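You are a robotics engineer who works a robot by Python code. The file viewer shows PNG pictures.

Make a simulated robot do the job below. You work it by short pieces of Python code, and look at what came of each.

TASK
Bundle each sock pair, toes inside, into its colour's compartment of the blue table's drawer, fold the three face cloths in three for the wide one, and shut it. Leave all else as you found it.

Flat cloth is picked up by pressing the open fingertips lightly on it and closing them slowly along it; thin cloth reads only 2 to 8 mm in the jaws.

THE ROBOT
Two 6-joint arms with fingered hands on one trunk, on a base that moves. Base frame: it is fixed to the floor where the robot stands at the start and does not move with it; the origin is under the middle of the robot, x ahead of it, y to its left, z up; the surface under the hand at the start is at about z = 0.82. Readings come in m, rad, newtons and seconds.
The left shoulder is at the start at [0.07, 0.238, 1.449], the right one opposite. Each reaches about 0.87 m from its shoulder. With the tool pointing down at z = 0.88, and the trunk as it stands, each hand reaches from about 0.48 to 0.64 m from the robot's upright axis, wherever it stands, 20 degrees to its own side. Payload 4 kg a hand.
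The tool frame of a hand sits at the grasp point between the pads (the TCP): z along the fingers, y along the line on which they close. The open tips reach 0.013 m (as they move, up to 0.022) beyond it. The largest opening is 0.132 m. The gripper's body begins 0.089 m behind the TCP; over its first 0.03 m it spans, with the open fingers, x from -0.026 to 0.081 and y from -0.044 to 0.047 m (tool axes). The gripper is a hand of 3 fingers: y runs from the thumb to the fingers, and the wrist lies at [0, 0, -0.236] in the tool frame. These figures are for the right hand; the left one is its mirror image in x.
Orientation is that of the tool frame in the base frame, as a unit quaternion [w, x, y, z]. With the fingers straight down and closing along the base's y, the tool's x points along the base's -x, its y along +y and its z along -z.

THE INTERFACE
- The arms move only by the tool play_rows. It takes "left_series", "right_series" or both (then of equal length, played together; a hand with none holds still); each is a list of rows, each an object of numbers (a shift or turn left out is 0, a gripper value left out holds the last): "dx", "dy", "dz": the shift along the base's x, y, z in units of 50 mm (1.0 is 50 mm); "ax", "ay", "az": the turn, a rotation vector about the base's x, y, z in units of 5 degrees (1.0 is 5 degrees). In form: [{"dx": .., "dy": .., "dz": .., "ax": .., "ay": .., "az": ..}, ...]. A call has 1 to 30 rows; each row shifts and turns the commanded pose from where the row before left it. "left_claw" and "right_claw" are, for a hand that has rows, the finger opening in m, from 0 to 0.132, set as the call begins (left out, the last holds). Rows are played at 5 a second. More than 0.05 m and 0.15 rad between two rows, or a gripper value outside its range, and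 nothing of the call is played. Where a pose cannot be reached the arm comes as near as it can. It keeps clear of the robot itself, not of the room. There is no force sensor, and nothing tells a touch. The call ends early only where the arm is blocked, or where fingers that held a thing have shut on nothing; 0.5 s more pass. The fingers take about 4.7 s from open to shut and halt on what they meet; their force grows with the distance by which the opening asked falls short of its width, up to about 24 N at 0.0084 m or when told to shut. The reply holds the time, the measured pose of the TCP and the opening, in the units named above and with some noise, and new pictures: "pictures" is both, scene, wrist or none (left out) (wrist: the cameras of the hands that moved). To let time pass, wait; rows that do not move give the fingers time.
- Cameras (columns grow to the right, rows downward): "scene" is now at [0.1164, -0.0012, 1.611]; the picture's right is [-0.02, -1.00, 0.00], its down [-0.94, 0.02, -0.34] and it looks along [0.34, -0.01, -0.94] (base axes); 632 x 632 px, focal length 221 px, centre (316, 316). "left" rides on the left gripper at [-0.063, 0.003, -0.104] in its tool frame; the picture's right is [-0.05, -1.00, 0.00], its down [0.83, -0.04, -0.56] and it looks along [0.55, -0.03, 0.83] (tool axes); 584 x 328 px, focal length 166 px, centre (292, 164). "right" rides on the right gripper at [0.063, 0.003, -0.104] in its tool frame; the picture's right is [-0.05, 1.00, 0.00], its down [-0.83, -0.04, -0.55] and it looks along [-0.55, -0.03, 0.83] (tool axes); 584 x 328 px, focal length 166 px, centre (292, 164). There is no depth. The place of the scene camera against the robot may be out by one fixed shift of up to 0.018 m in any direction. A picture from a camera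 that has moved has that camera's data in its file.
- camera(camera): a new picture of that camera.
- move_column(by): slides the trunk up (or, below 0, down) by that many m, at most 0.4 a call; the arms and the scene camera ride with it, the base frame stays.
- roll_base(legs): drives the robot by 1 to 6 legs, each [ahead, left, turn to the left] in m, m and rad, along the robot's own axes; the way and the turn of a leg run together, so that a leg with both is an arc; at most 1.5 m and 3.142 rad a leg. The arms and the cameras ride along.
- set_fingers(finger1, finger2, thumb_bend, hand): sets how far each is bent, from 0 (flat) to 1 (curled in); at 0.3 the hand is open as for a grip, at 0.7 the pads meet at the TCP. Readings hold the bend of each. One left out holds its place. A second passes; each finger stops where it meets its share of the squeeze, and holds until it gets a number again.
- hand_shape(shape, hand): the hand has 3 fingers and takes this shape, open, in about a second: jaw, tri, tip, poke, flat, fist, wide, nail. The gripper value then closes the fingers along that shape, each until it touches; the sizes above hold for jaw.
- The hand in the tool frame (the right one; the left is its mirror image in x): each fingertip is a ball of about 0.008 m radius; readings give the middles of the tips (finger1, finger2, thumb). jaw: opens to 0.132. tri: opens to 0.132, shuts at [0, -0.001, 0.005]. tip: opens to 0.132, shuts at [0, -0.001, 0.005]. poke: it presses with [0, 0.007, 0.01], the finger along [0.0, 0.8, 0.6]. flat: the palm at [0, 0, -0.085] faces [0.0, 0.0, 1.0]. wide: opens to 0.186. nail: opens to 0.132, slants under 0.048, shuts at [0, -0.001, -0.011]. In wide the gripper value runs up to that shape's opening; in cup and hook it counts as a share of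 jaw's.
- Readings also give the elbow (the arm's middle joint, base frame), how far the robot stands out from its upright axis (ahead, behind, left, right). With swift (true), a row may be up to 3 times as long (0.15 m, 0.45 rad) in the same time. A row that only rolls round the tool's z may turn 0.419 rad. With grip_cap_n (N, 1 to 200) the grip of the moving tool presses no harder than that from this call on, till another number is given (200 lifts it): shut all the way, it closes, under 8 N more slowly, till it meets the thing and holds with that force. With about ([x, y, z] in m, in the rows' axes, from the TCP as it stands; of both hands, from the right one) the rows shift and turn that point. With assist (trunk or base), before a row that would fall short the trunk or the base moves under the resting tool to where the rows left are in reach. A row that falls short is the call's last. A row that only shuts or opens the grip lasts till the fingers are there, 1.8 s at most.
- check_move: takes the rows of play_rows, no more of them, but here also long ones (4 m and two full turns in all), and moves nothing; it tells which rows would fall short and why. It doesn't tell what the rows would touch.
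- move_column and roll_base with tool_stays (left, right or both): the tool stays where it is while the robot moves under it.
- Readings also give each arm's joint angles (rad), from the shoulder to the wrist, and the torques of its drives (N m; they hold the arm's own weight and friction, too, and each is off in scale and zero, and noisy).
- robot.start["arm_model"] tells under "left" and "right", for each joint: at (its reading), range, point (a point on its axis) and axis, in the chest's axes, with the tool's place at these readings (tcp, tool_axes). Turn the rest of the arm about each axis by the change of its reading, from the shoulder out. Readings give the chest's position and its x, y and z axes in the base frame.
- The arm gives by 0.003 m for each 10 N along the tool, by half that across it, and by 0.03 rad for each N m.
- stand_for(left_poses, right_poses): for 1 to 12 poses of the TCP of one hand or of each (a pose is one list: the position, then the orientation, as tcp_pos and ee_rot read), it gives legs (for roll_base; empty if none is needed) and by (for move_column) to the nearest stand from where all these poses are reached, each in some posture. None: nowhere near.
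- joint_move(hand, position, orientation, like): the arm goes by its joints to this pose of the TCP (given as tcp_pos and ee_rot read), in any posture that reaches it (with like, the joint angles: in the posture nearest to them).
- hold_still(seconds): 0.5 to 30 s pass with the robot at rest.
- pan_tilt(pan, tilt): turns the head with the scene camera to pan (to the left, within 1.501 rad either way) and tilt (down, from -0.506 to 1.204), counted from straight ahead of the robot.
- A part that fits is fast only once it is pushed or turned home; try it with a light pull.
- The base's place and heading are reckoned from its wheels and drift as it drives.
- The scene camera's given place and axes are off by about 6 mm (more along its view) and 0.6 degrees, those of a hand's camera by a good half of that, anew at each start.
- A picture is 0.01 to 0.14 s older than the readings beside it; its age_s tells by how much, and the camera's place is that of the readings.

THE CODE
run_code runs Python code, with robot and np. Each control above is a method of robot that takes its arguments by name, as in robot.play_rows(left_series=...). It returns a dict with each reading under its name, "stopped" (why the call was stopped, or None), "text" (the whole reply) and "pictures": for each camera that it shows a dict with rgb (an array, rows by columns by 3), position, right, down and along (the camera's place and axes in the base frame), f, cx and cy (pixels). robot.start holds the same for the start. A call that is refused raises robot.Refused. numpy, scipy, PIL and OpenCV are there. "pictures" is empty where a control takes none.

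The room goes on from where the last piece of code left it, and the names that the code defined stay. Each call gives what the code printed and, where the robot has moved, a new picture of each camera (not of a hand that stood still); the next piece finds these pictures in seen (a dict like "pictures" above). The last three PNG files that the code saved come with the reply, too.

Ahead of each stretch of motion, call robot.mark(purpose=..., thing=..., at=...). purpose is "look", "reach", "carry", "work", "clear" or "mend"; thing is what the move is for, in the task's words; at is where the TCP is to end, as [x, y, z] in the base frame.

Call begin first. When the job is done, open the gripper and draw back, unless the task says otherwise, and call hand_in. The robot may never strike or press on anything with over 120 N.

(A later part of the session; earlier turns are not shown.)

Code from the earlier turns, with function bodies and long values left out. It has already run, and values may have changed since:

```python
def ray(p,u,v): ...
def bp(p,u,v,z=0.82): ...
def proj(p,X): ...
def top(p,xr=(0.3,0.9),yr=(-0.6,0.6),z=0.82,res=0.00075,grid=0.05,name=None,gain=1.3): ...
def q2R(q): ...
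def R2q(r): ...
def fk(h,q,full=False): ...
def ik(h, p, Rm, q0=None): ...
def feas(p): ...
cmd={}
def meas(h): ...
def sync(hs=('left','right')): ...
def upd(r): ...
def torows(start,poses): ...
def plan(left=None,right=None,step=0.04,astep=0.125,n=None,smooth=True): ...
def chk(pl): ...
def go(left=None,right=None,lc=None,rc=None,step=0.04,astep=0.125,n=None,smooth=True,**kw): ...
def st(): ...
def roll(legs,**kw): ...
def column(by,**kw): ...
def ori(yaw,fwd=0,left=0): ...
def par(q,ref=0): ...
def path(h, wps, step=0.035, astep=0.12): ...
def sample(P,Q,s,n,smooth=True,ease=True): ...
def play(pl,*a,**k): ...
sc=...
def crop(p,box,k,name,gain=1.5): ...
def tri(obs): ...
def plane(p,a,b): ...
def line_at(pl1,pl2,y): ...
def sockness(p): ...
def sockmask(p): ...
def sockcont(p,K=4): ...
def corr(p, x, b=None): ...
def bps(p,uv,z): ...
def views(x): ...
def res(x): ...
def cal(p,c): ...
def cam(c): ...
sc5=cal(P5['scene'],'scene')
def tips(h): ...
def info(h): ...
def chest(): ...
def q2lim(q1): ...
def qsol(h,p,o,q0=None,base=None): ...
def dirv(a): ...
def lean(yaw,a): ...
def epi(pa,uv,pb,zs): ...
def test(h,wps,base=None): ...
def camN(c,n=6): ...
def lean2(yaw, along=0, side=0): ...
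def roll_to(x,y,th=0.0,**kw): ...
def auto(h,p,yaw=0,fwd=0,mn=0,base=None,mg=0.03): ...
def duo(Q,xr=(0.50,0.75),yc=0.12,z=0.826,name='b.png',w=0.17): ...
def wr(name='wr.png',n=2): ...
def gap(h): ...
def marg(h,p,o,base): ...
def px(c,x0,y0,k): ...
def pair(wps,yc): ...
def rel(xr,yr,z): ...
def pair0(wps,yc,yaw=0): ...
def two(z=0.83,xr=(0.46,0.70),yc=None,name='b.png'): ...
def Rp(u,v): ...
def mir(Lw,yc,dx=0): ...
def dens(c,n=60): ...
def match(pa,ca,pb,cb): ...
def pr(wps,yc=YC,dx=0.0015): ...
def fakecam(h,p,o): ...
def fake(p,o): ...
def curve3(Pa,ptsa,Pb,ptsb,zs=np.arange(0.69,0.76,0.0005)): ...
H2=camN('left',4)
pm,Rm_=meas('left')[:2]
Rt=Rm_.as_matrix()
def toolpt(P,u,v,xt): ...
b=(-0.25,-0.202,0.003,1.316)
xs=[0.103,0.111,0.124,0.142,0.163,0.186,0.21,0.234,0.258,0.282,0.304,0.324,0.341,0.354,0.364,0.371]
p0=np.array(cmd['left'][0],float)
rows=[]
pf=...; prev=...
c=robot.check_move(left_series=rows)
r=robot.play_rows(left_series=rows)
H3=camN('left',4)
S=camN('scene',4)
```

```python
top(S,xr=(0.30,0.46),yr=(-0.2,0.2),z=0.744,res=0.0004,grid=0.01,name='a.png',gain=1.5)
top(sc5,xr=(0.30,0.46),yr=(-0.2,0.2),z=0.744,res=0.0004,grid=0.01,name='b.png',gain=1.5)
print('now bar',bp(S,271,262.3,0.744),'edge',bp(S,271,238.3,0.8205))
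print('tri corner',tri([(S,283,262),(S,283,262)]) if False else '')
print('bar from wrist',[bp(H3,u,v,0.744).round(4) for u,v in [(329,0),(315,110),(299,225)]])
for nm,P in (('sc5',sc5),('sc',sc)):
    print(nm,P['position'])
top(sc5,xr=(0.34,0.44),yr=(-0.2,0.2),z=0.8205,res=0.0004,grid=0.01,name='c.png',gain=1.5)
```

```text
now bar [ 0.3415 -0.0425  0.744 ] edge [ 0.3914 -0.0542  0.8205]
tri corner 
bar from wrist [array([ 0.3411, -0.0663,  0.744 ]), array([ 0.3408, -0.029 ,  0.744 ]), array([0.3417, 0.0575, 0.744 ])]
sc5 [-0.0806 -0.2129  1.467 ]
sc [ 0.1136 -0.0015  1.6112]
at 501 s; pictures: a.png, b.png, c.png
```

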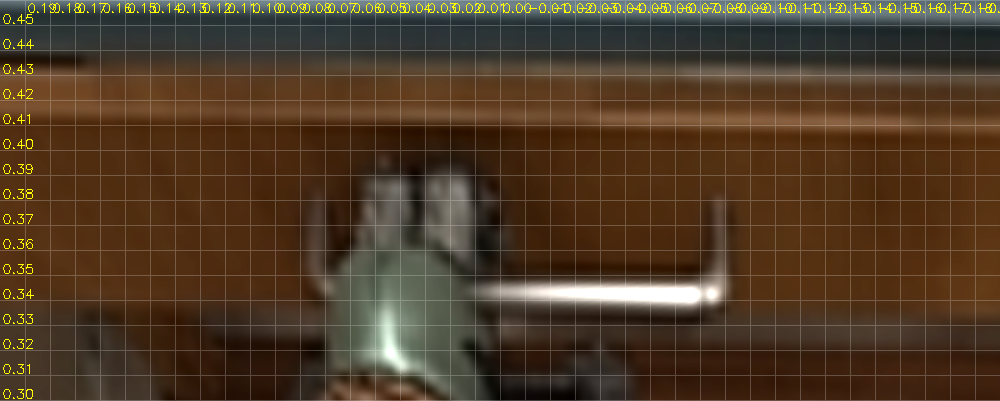

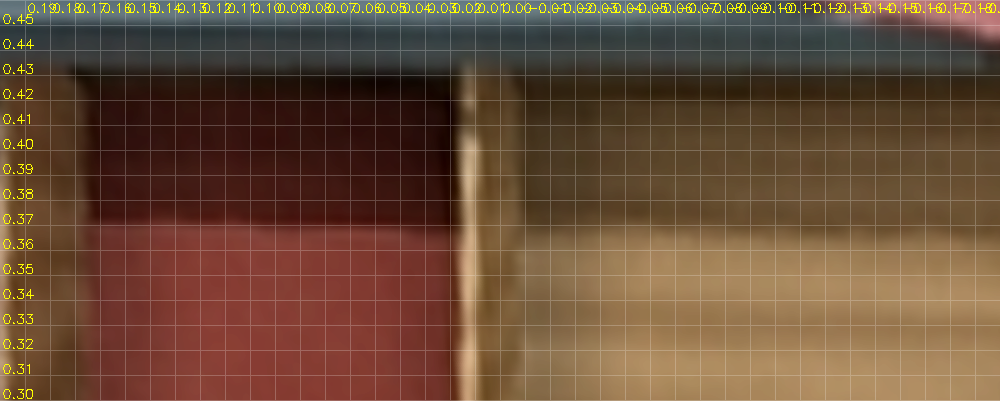

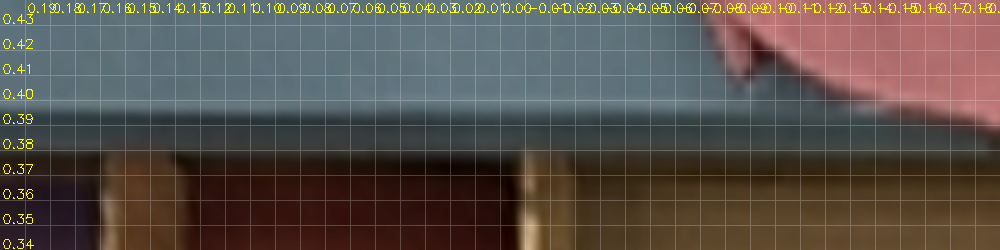

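```python
r=go(left=[((0.403,0.0168,0.7335),(0,60,0))],n=7)
print(r['stopped'])
st(); print(tips('left'))
H4=camN('left',4)
crop(H4,(120,0,440,328),3,'a.png',1.6)
S=camN('scene',4)
crop(S,(110,150,410,320),4,'b.png',1.5)
print([l for l in r['text'].split('\n') if 'torque' in l])
```

```text
None
left tcp [0.3973 0.0169 0.7332] err mm [-5.7  0.1 -0.3] rot err 0.006 w 0.0 q [0.225, -0.033, 0.0, 0.911, -0.222, -0.087, 0.197]
right tcp [ 0.3226 -0.3164  0.8705] err mm [-1.5  0.6  0.8] rot err 0.003 w 0.0456 q [0.52, -0.15, 0.0, 1.279, 0.113, -1.752, -1.478]
base [-0.2501, -0.202, 0.003] chest [-0.252, -0.2019, 1.3162] t 502.8
[[0.3988 0.0057 0.7338]
 [0.3989 0.0295 0.7319]
 [0.3965 0.017  0.7314]]
['left_joint torques: [14.89, -0.73, -0.46, 8.23, 0.0, 1.45, 0.12]', 'right_joint torques: [14.2, -1.96, 0.09, 5.87, 0.26, 0.22, -0.04]']
at 503 s; pictures: scene, left, a.png, b.png
```

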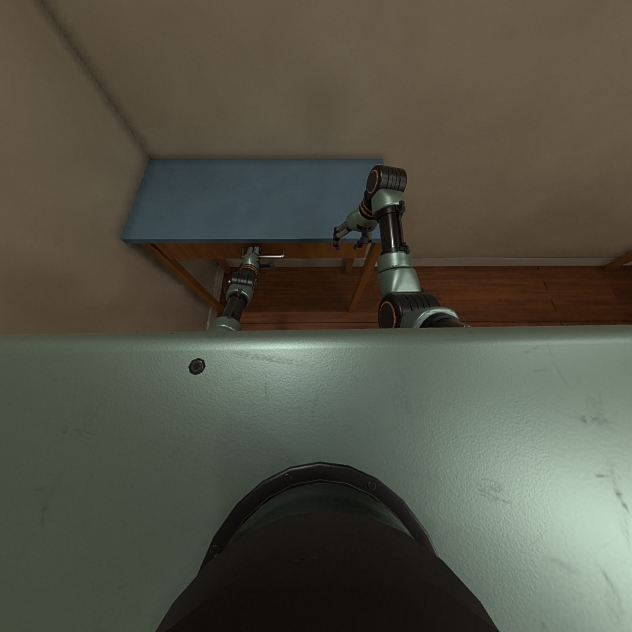

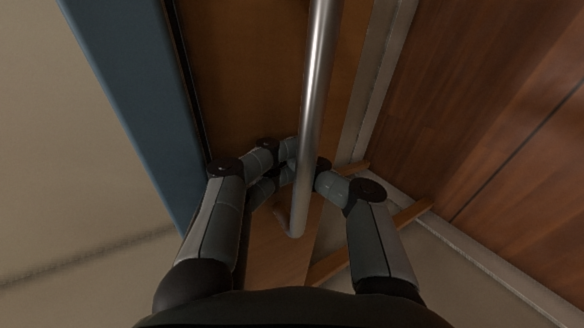

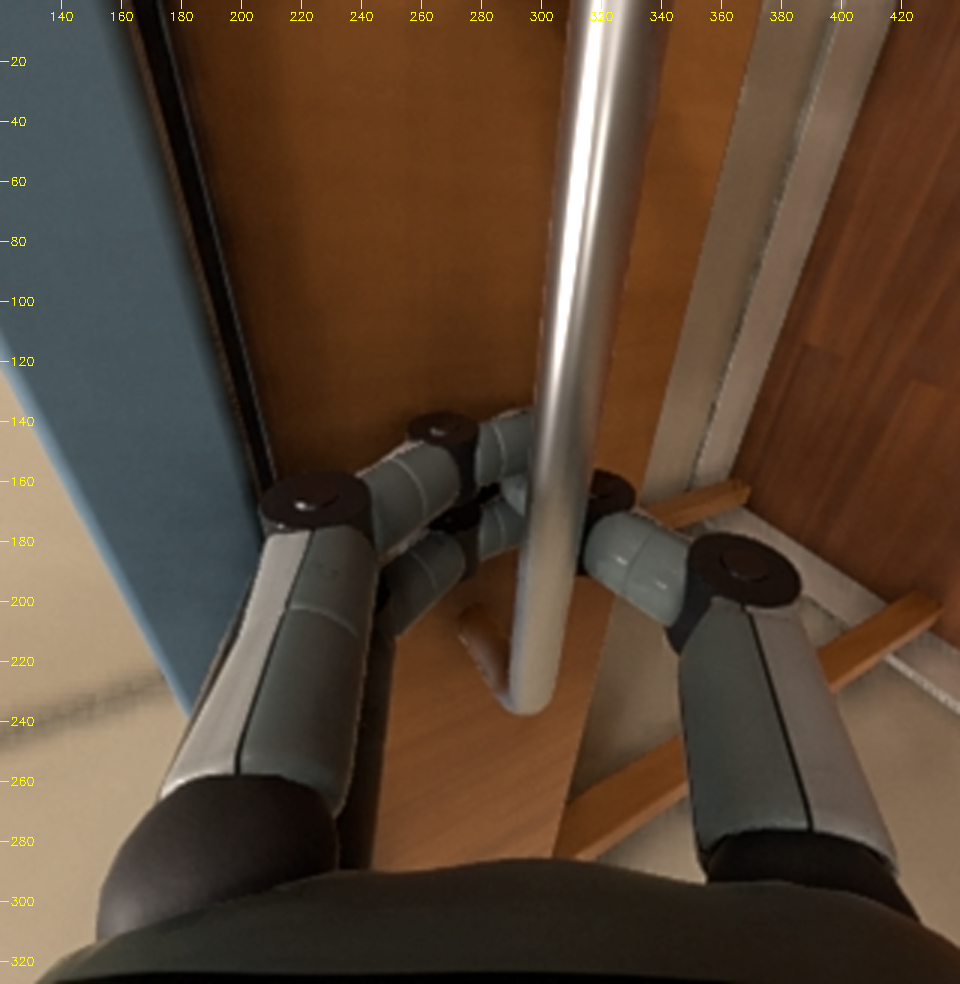

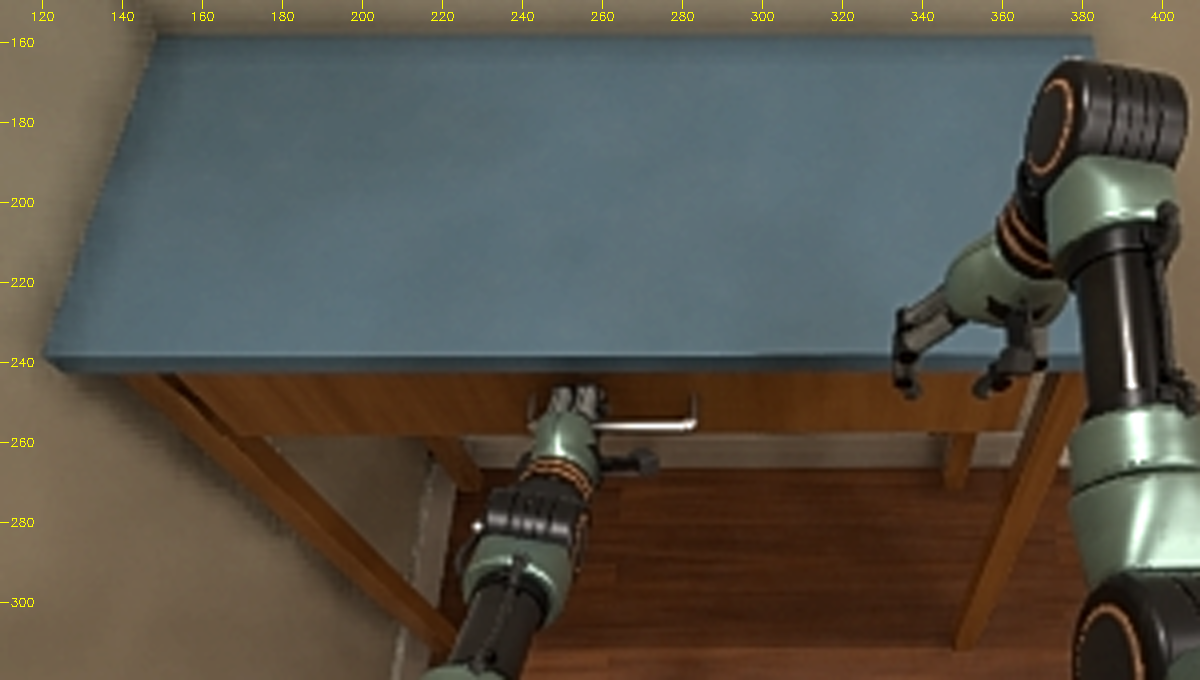

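```python
P0=robot.start['pictures']['scene']
crop(P0,(250,280,380,340),9,'a.png',1.6)
crop(S,(220,225,310,270),12,'b.png',1.6)
def rowprof(P,u0,u1,v0,v1):
    a=P['rgb'][v0:v1,u0:u1].astype(float).mean(1)
    for i,x in enumerate(a): print(v0+i,x.round(0),end=' | ')
    print()
rowprof(S,266,278,234,262)
print(proj(P0,(0.37,0,0.744)),proj(P0,(0.39,0,0.8205)))
```

```text
234 [62. 75. 80.] | 235 [62. 75. 80.] | 236 [62. 76. 81.] | 237 [64. 77. 82.] | 238 [70. 81. 85.] | 239 [28. 38. 40.] | 240 [30. 37. 39.] | 241 [33. 38. 39.] | 242 [39. 37. 34.] | 243 [37. 25. 16.] | 244 [42. 23.  9.] | 245 [43. 23.  7.] | 246 [44. 23.  8.] | 247 [43. 23.  6.] | 248 [43. 23.  7.] | 249 [44. 23.  7.] | 250 [42. 22.  6.] | 251 [41. 21.  6.] | 252 [42. 22.  7.] | 253 [41. 22.  7.] | 254 [30. 14.  2.] | 255 [68. 58. 49.] | 256 [196. 189. 181.] | 257 [72. 65. 57.] | 258 [37. 27. 18.] | 259 [54. 43. 33.] | 260 [50. 38. 28.] | 261 [49. 38. 29.] | 
[314.6161 329.9976] [314.4157 319.2171]
at 503 s; pictures: a.png, b.png
```

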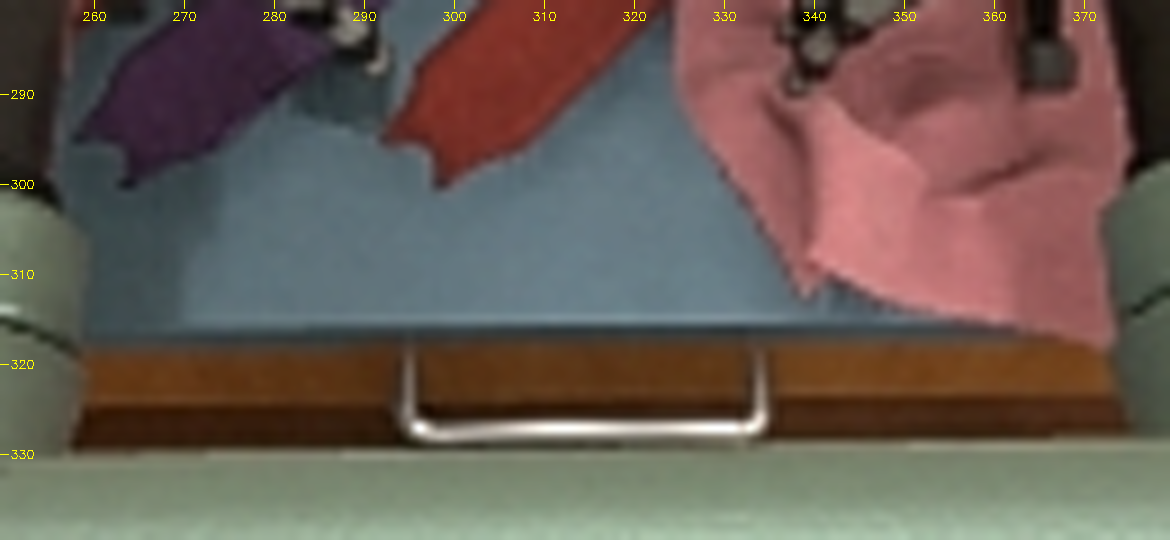

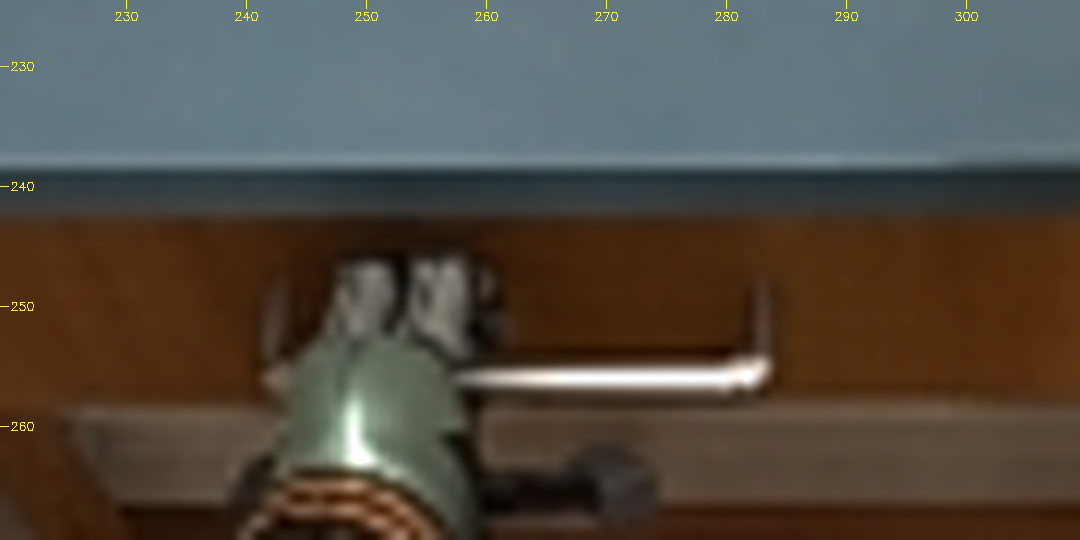

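```python
for zb in (0.739,0.744):
    a=bp(P0,315,327.2,zb)[0]-bp(P0,315,315.8,0.8205)[0]
    b_=bp(S,271,256.0,zb)[0]-bp(S,271,238.5,0.8205)[0]
    print(zb,'start',round(a,4),'now',round(b_,4))
print(bp(P0,315,327.2,0.739),bp(P0,315,315.8,0.8205),bp(S,271,256.0,0.739),bp(S,271,238.5,0.8205))
# panel's lower edge
for zb in (0.67,0.68):
    print(zb, bp(P0,315,324,zb)[0]-bp(P0,315,315.8,0.8205)[0], bp(S,290,257.6,zb)[0]-bp(S,290,238.4,0.8205)[0])
```

```text
0.739 start -0.0203 now -0.0167
0.744 start -0.0218 now -0.0202
[ 0.3833 -0.0018  0.739 ] [ 0.4036 -0.0025  0.8205] [ 0.3734 -0.0399  0.739 ] [ 0.3901 -0.0542  0.8205]
0.67 0.015745954782378224 0.0239498412969138
0.68 0.012526082819580453 0.016900274421145944
at 503 s; pictures: none, as the robot has not moved
```

```python
robot.mark(purpose='clear',thing='drawer handle',at=[0.22,0.03,0.84])
r=go(left=[((0.381,0.0168,0.7345),(0,60,0))],lc=0.038,n=7,smooth=False)
st(); print(tips('left'), gap('left'))
H5=camN('left',3)
crop(H5,(120,0,440,328),3,'a.png',1.6)
b=(-0.25,-0.202,0.003,1.316)
print(np.round(marg('right',(0.23,-0.40,0.89),(90,12,6),b),3), np.round(marg('left',(0.22,0.03,0.84),(0,45,0),b),3))
```

```text
left tcp [0.3775 0.0169 0.7331] err mm [-3.5  0.1 -1.4] rot err 0.005 w 0.0418 q [0.143, -0.038, 0.0, 1.025, -0.215, -0.124, 0.185]
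right tcp [ 0.3235 -0.3167  0.87  ] err mm [-0.6  0.3  0.3] rot err 0.002 w 0.0456 q [0.518, -0.15, 0.0, 1.283, 0.113, -1.752, -1.478]
base [-0.25, -0.202, 0.003] chest [-0.2503, -0.202, 1.3162] t 504.8
[[0.3986 0.0052 0.7575]
 [0.3991 0.0291 0.758 ]
 [0.3667 0.0171 0.7071]] [0.0596 0.0603]
[ 0.099  1.93  -1.84   0.   ] [ 0.125  2.02  -0.88   0.   ]
at 505 s; pictures: scene, left, a.png
```

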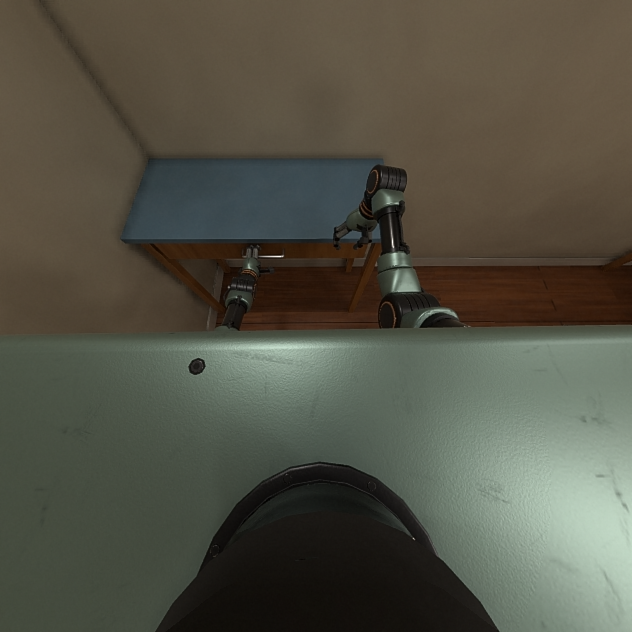

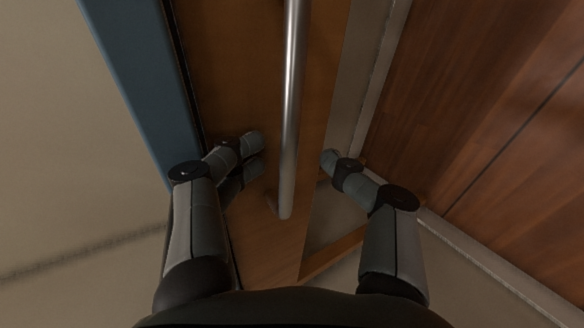

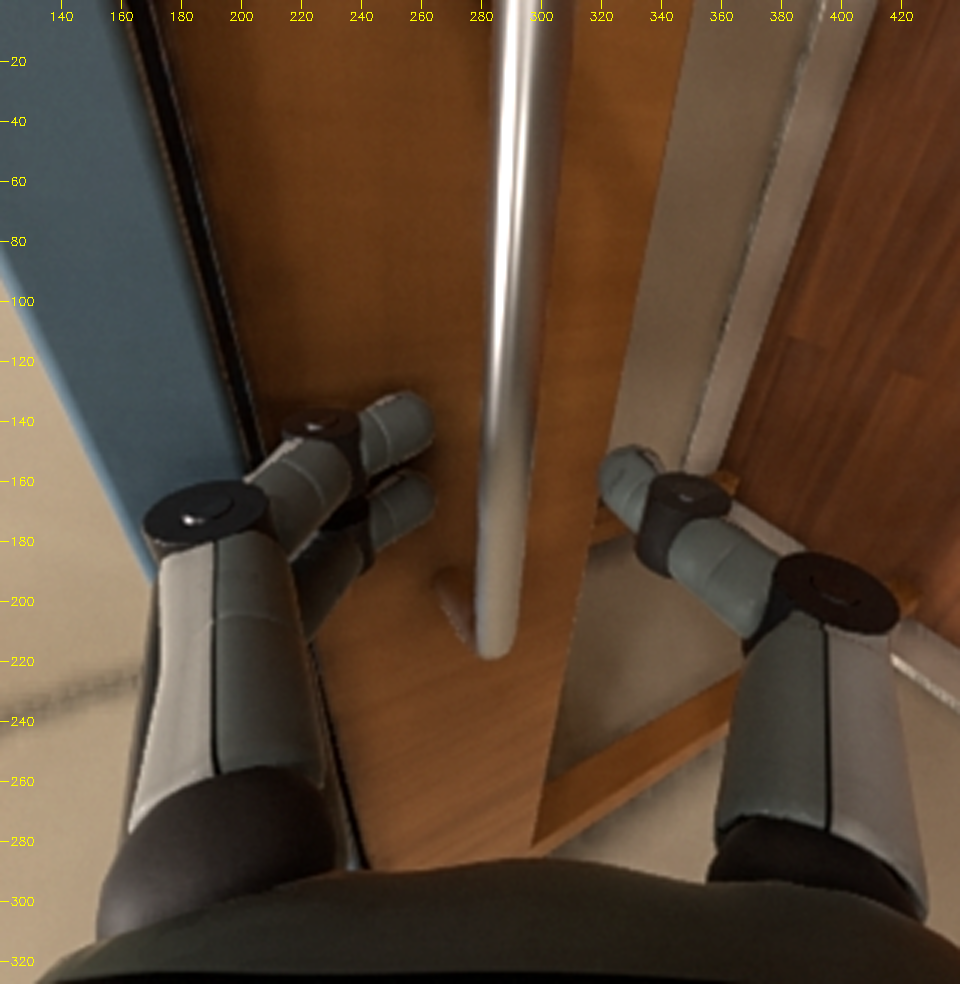

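```python
wl=[((0.335,0.017,0.760),(0,59,0)),((0.22,0.03,0.835),(0,48,0))]
wr_=[((0.297,-0.34,0.876),(90,5,12)),((0.23,-0.40,0.89),(90,12,6))]
ok=chk(plan(left=wl,right=wr_)); print(ok)
if ok is True:
    robot.mark(purpose='clear',thing='drawer handle',at=[0.22,0.03,0.835])
    r=go(left=wl,right=wr_,step=0.03)
    st()
    S=camN('scene',4)
    crop(S,(110,150,410,320),4,'b.png',1.5)
    rowprof(S,266,278,234,262)
```

```text
True
left tcp [0.2199 0.0297 0.8354] err mm [-0.1 -0.3  0.4] rot err 0.004 w 0.0388 q [-0.38, -0.028, 0.0, 2.004, -0.016, -0.787, -0.014]
right tcp [ 0.2298 -0.3999  0.8899] err mm [-0.2  0.1 -0.1] rot err 0.001 w 0.0456 q [0.117, -0.065, 0.0, 1.93, 0.04, -1.836, -1.557]
base [-0.25, -0.202, 0.003] chest [-0.2504, -0.202, 1.3161] t 506.9
234 [62. 76. 81.] | 235 [62. 76. 81.] | 236 [62. 76. 81.] | 237 [64. 78. 82.] | 238 [72. 83. 87.] | 239 [29. 37. 40.] | 240 [30. 36. 37.] | 241 [33. 37. 38.] | 242 [40. 38. 34.] | 243 [37. 24. 15.] | 244 [41. 22.  8.] | 245 [44. 23.  7.] | 246 [44. 23.  7.] | 247 [43. 22.  6.] | 248 [44. 22.  6.] | 249 [45. 24.  7.] | 250 [44. 23.  6.] | 251 [45. 23.  7.] | 252 [45. 23.  7.] | 253 [43. 24.  8.] | 254 [32. 15.  2.] | 255 [71. 59. 50.] | 256 [203. 196. 188.] | 257 [79. 71. 63.] | 258 [41. 31. 22.] | 259 [57. 46. 36.] | 260 [50. 40. 30.] | 261 [51. 40. 30.] |
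at 507 s; pictures: scene, right, left, b.png
```

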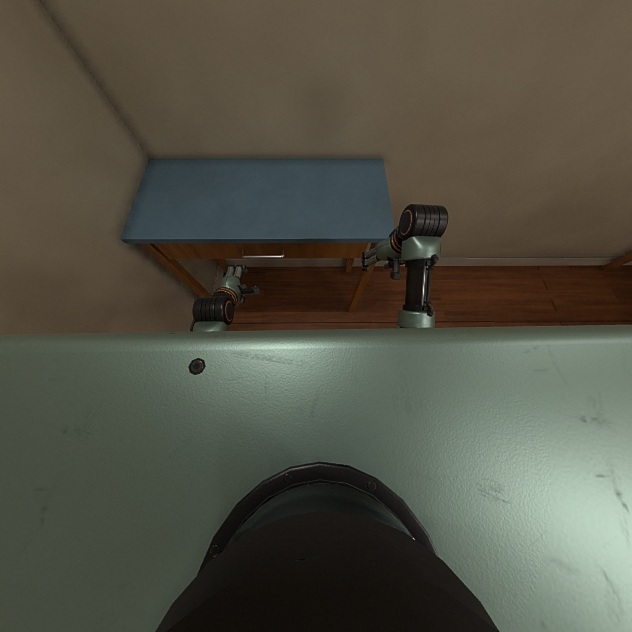

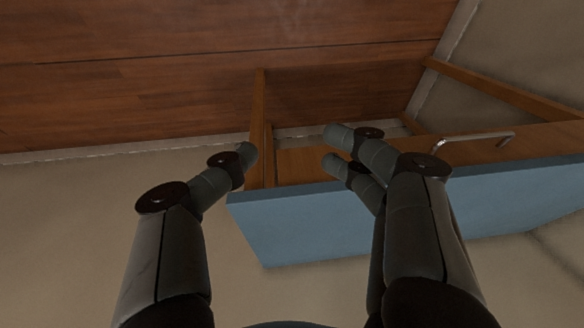

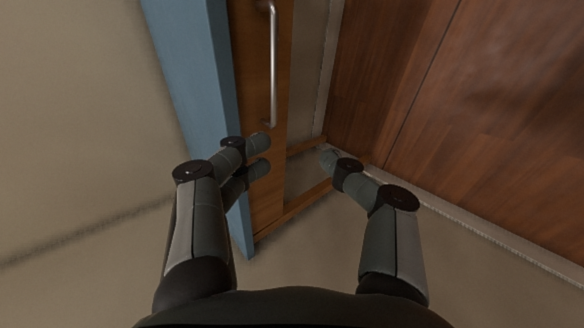

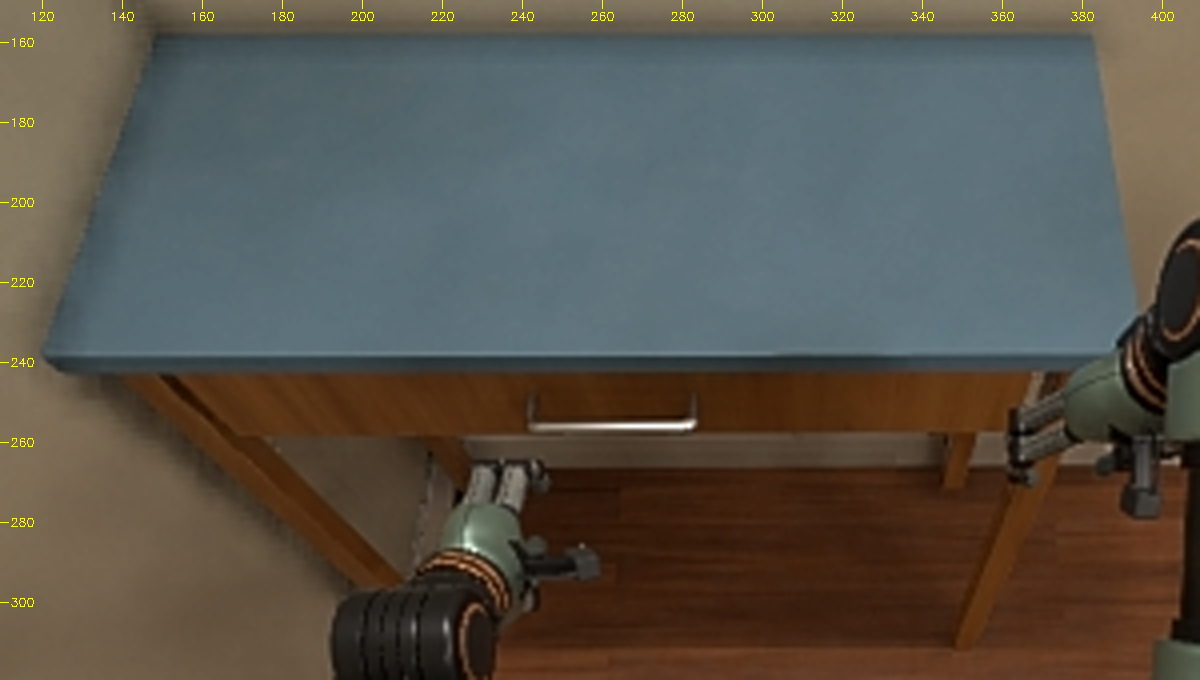

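Request:
hand_in()

```text
Handed in.
```

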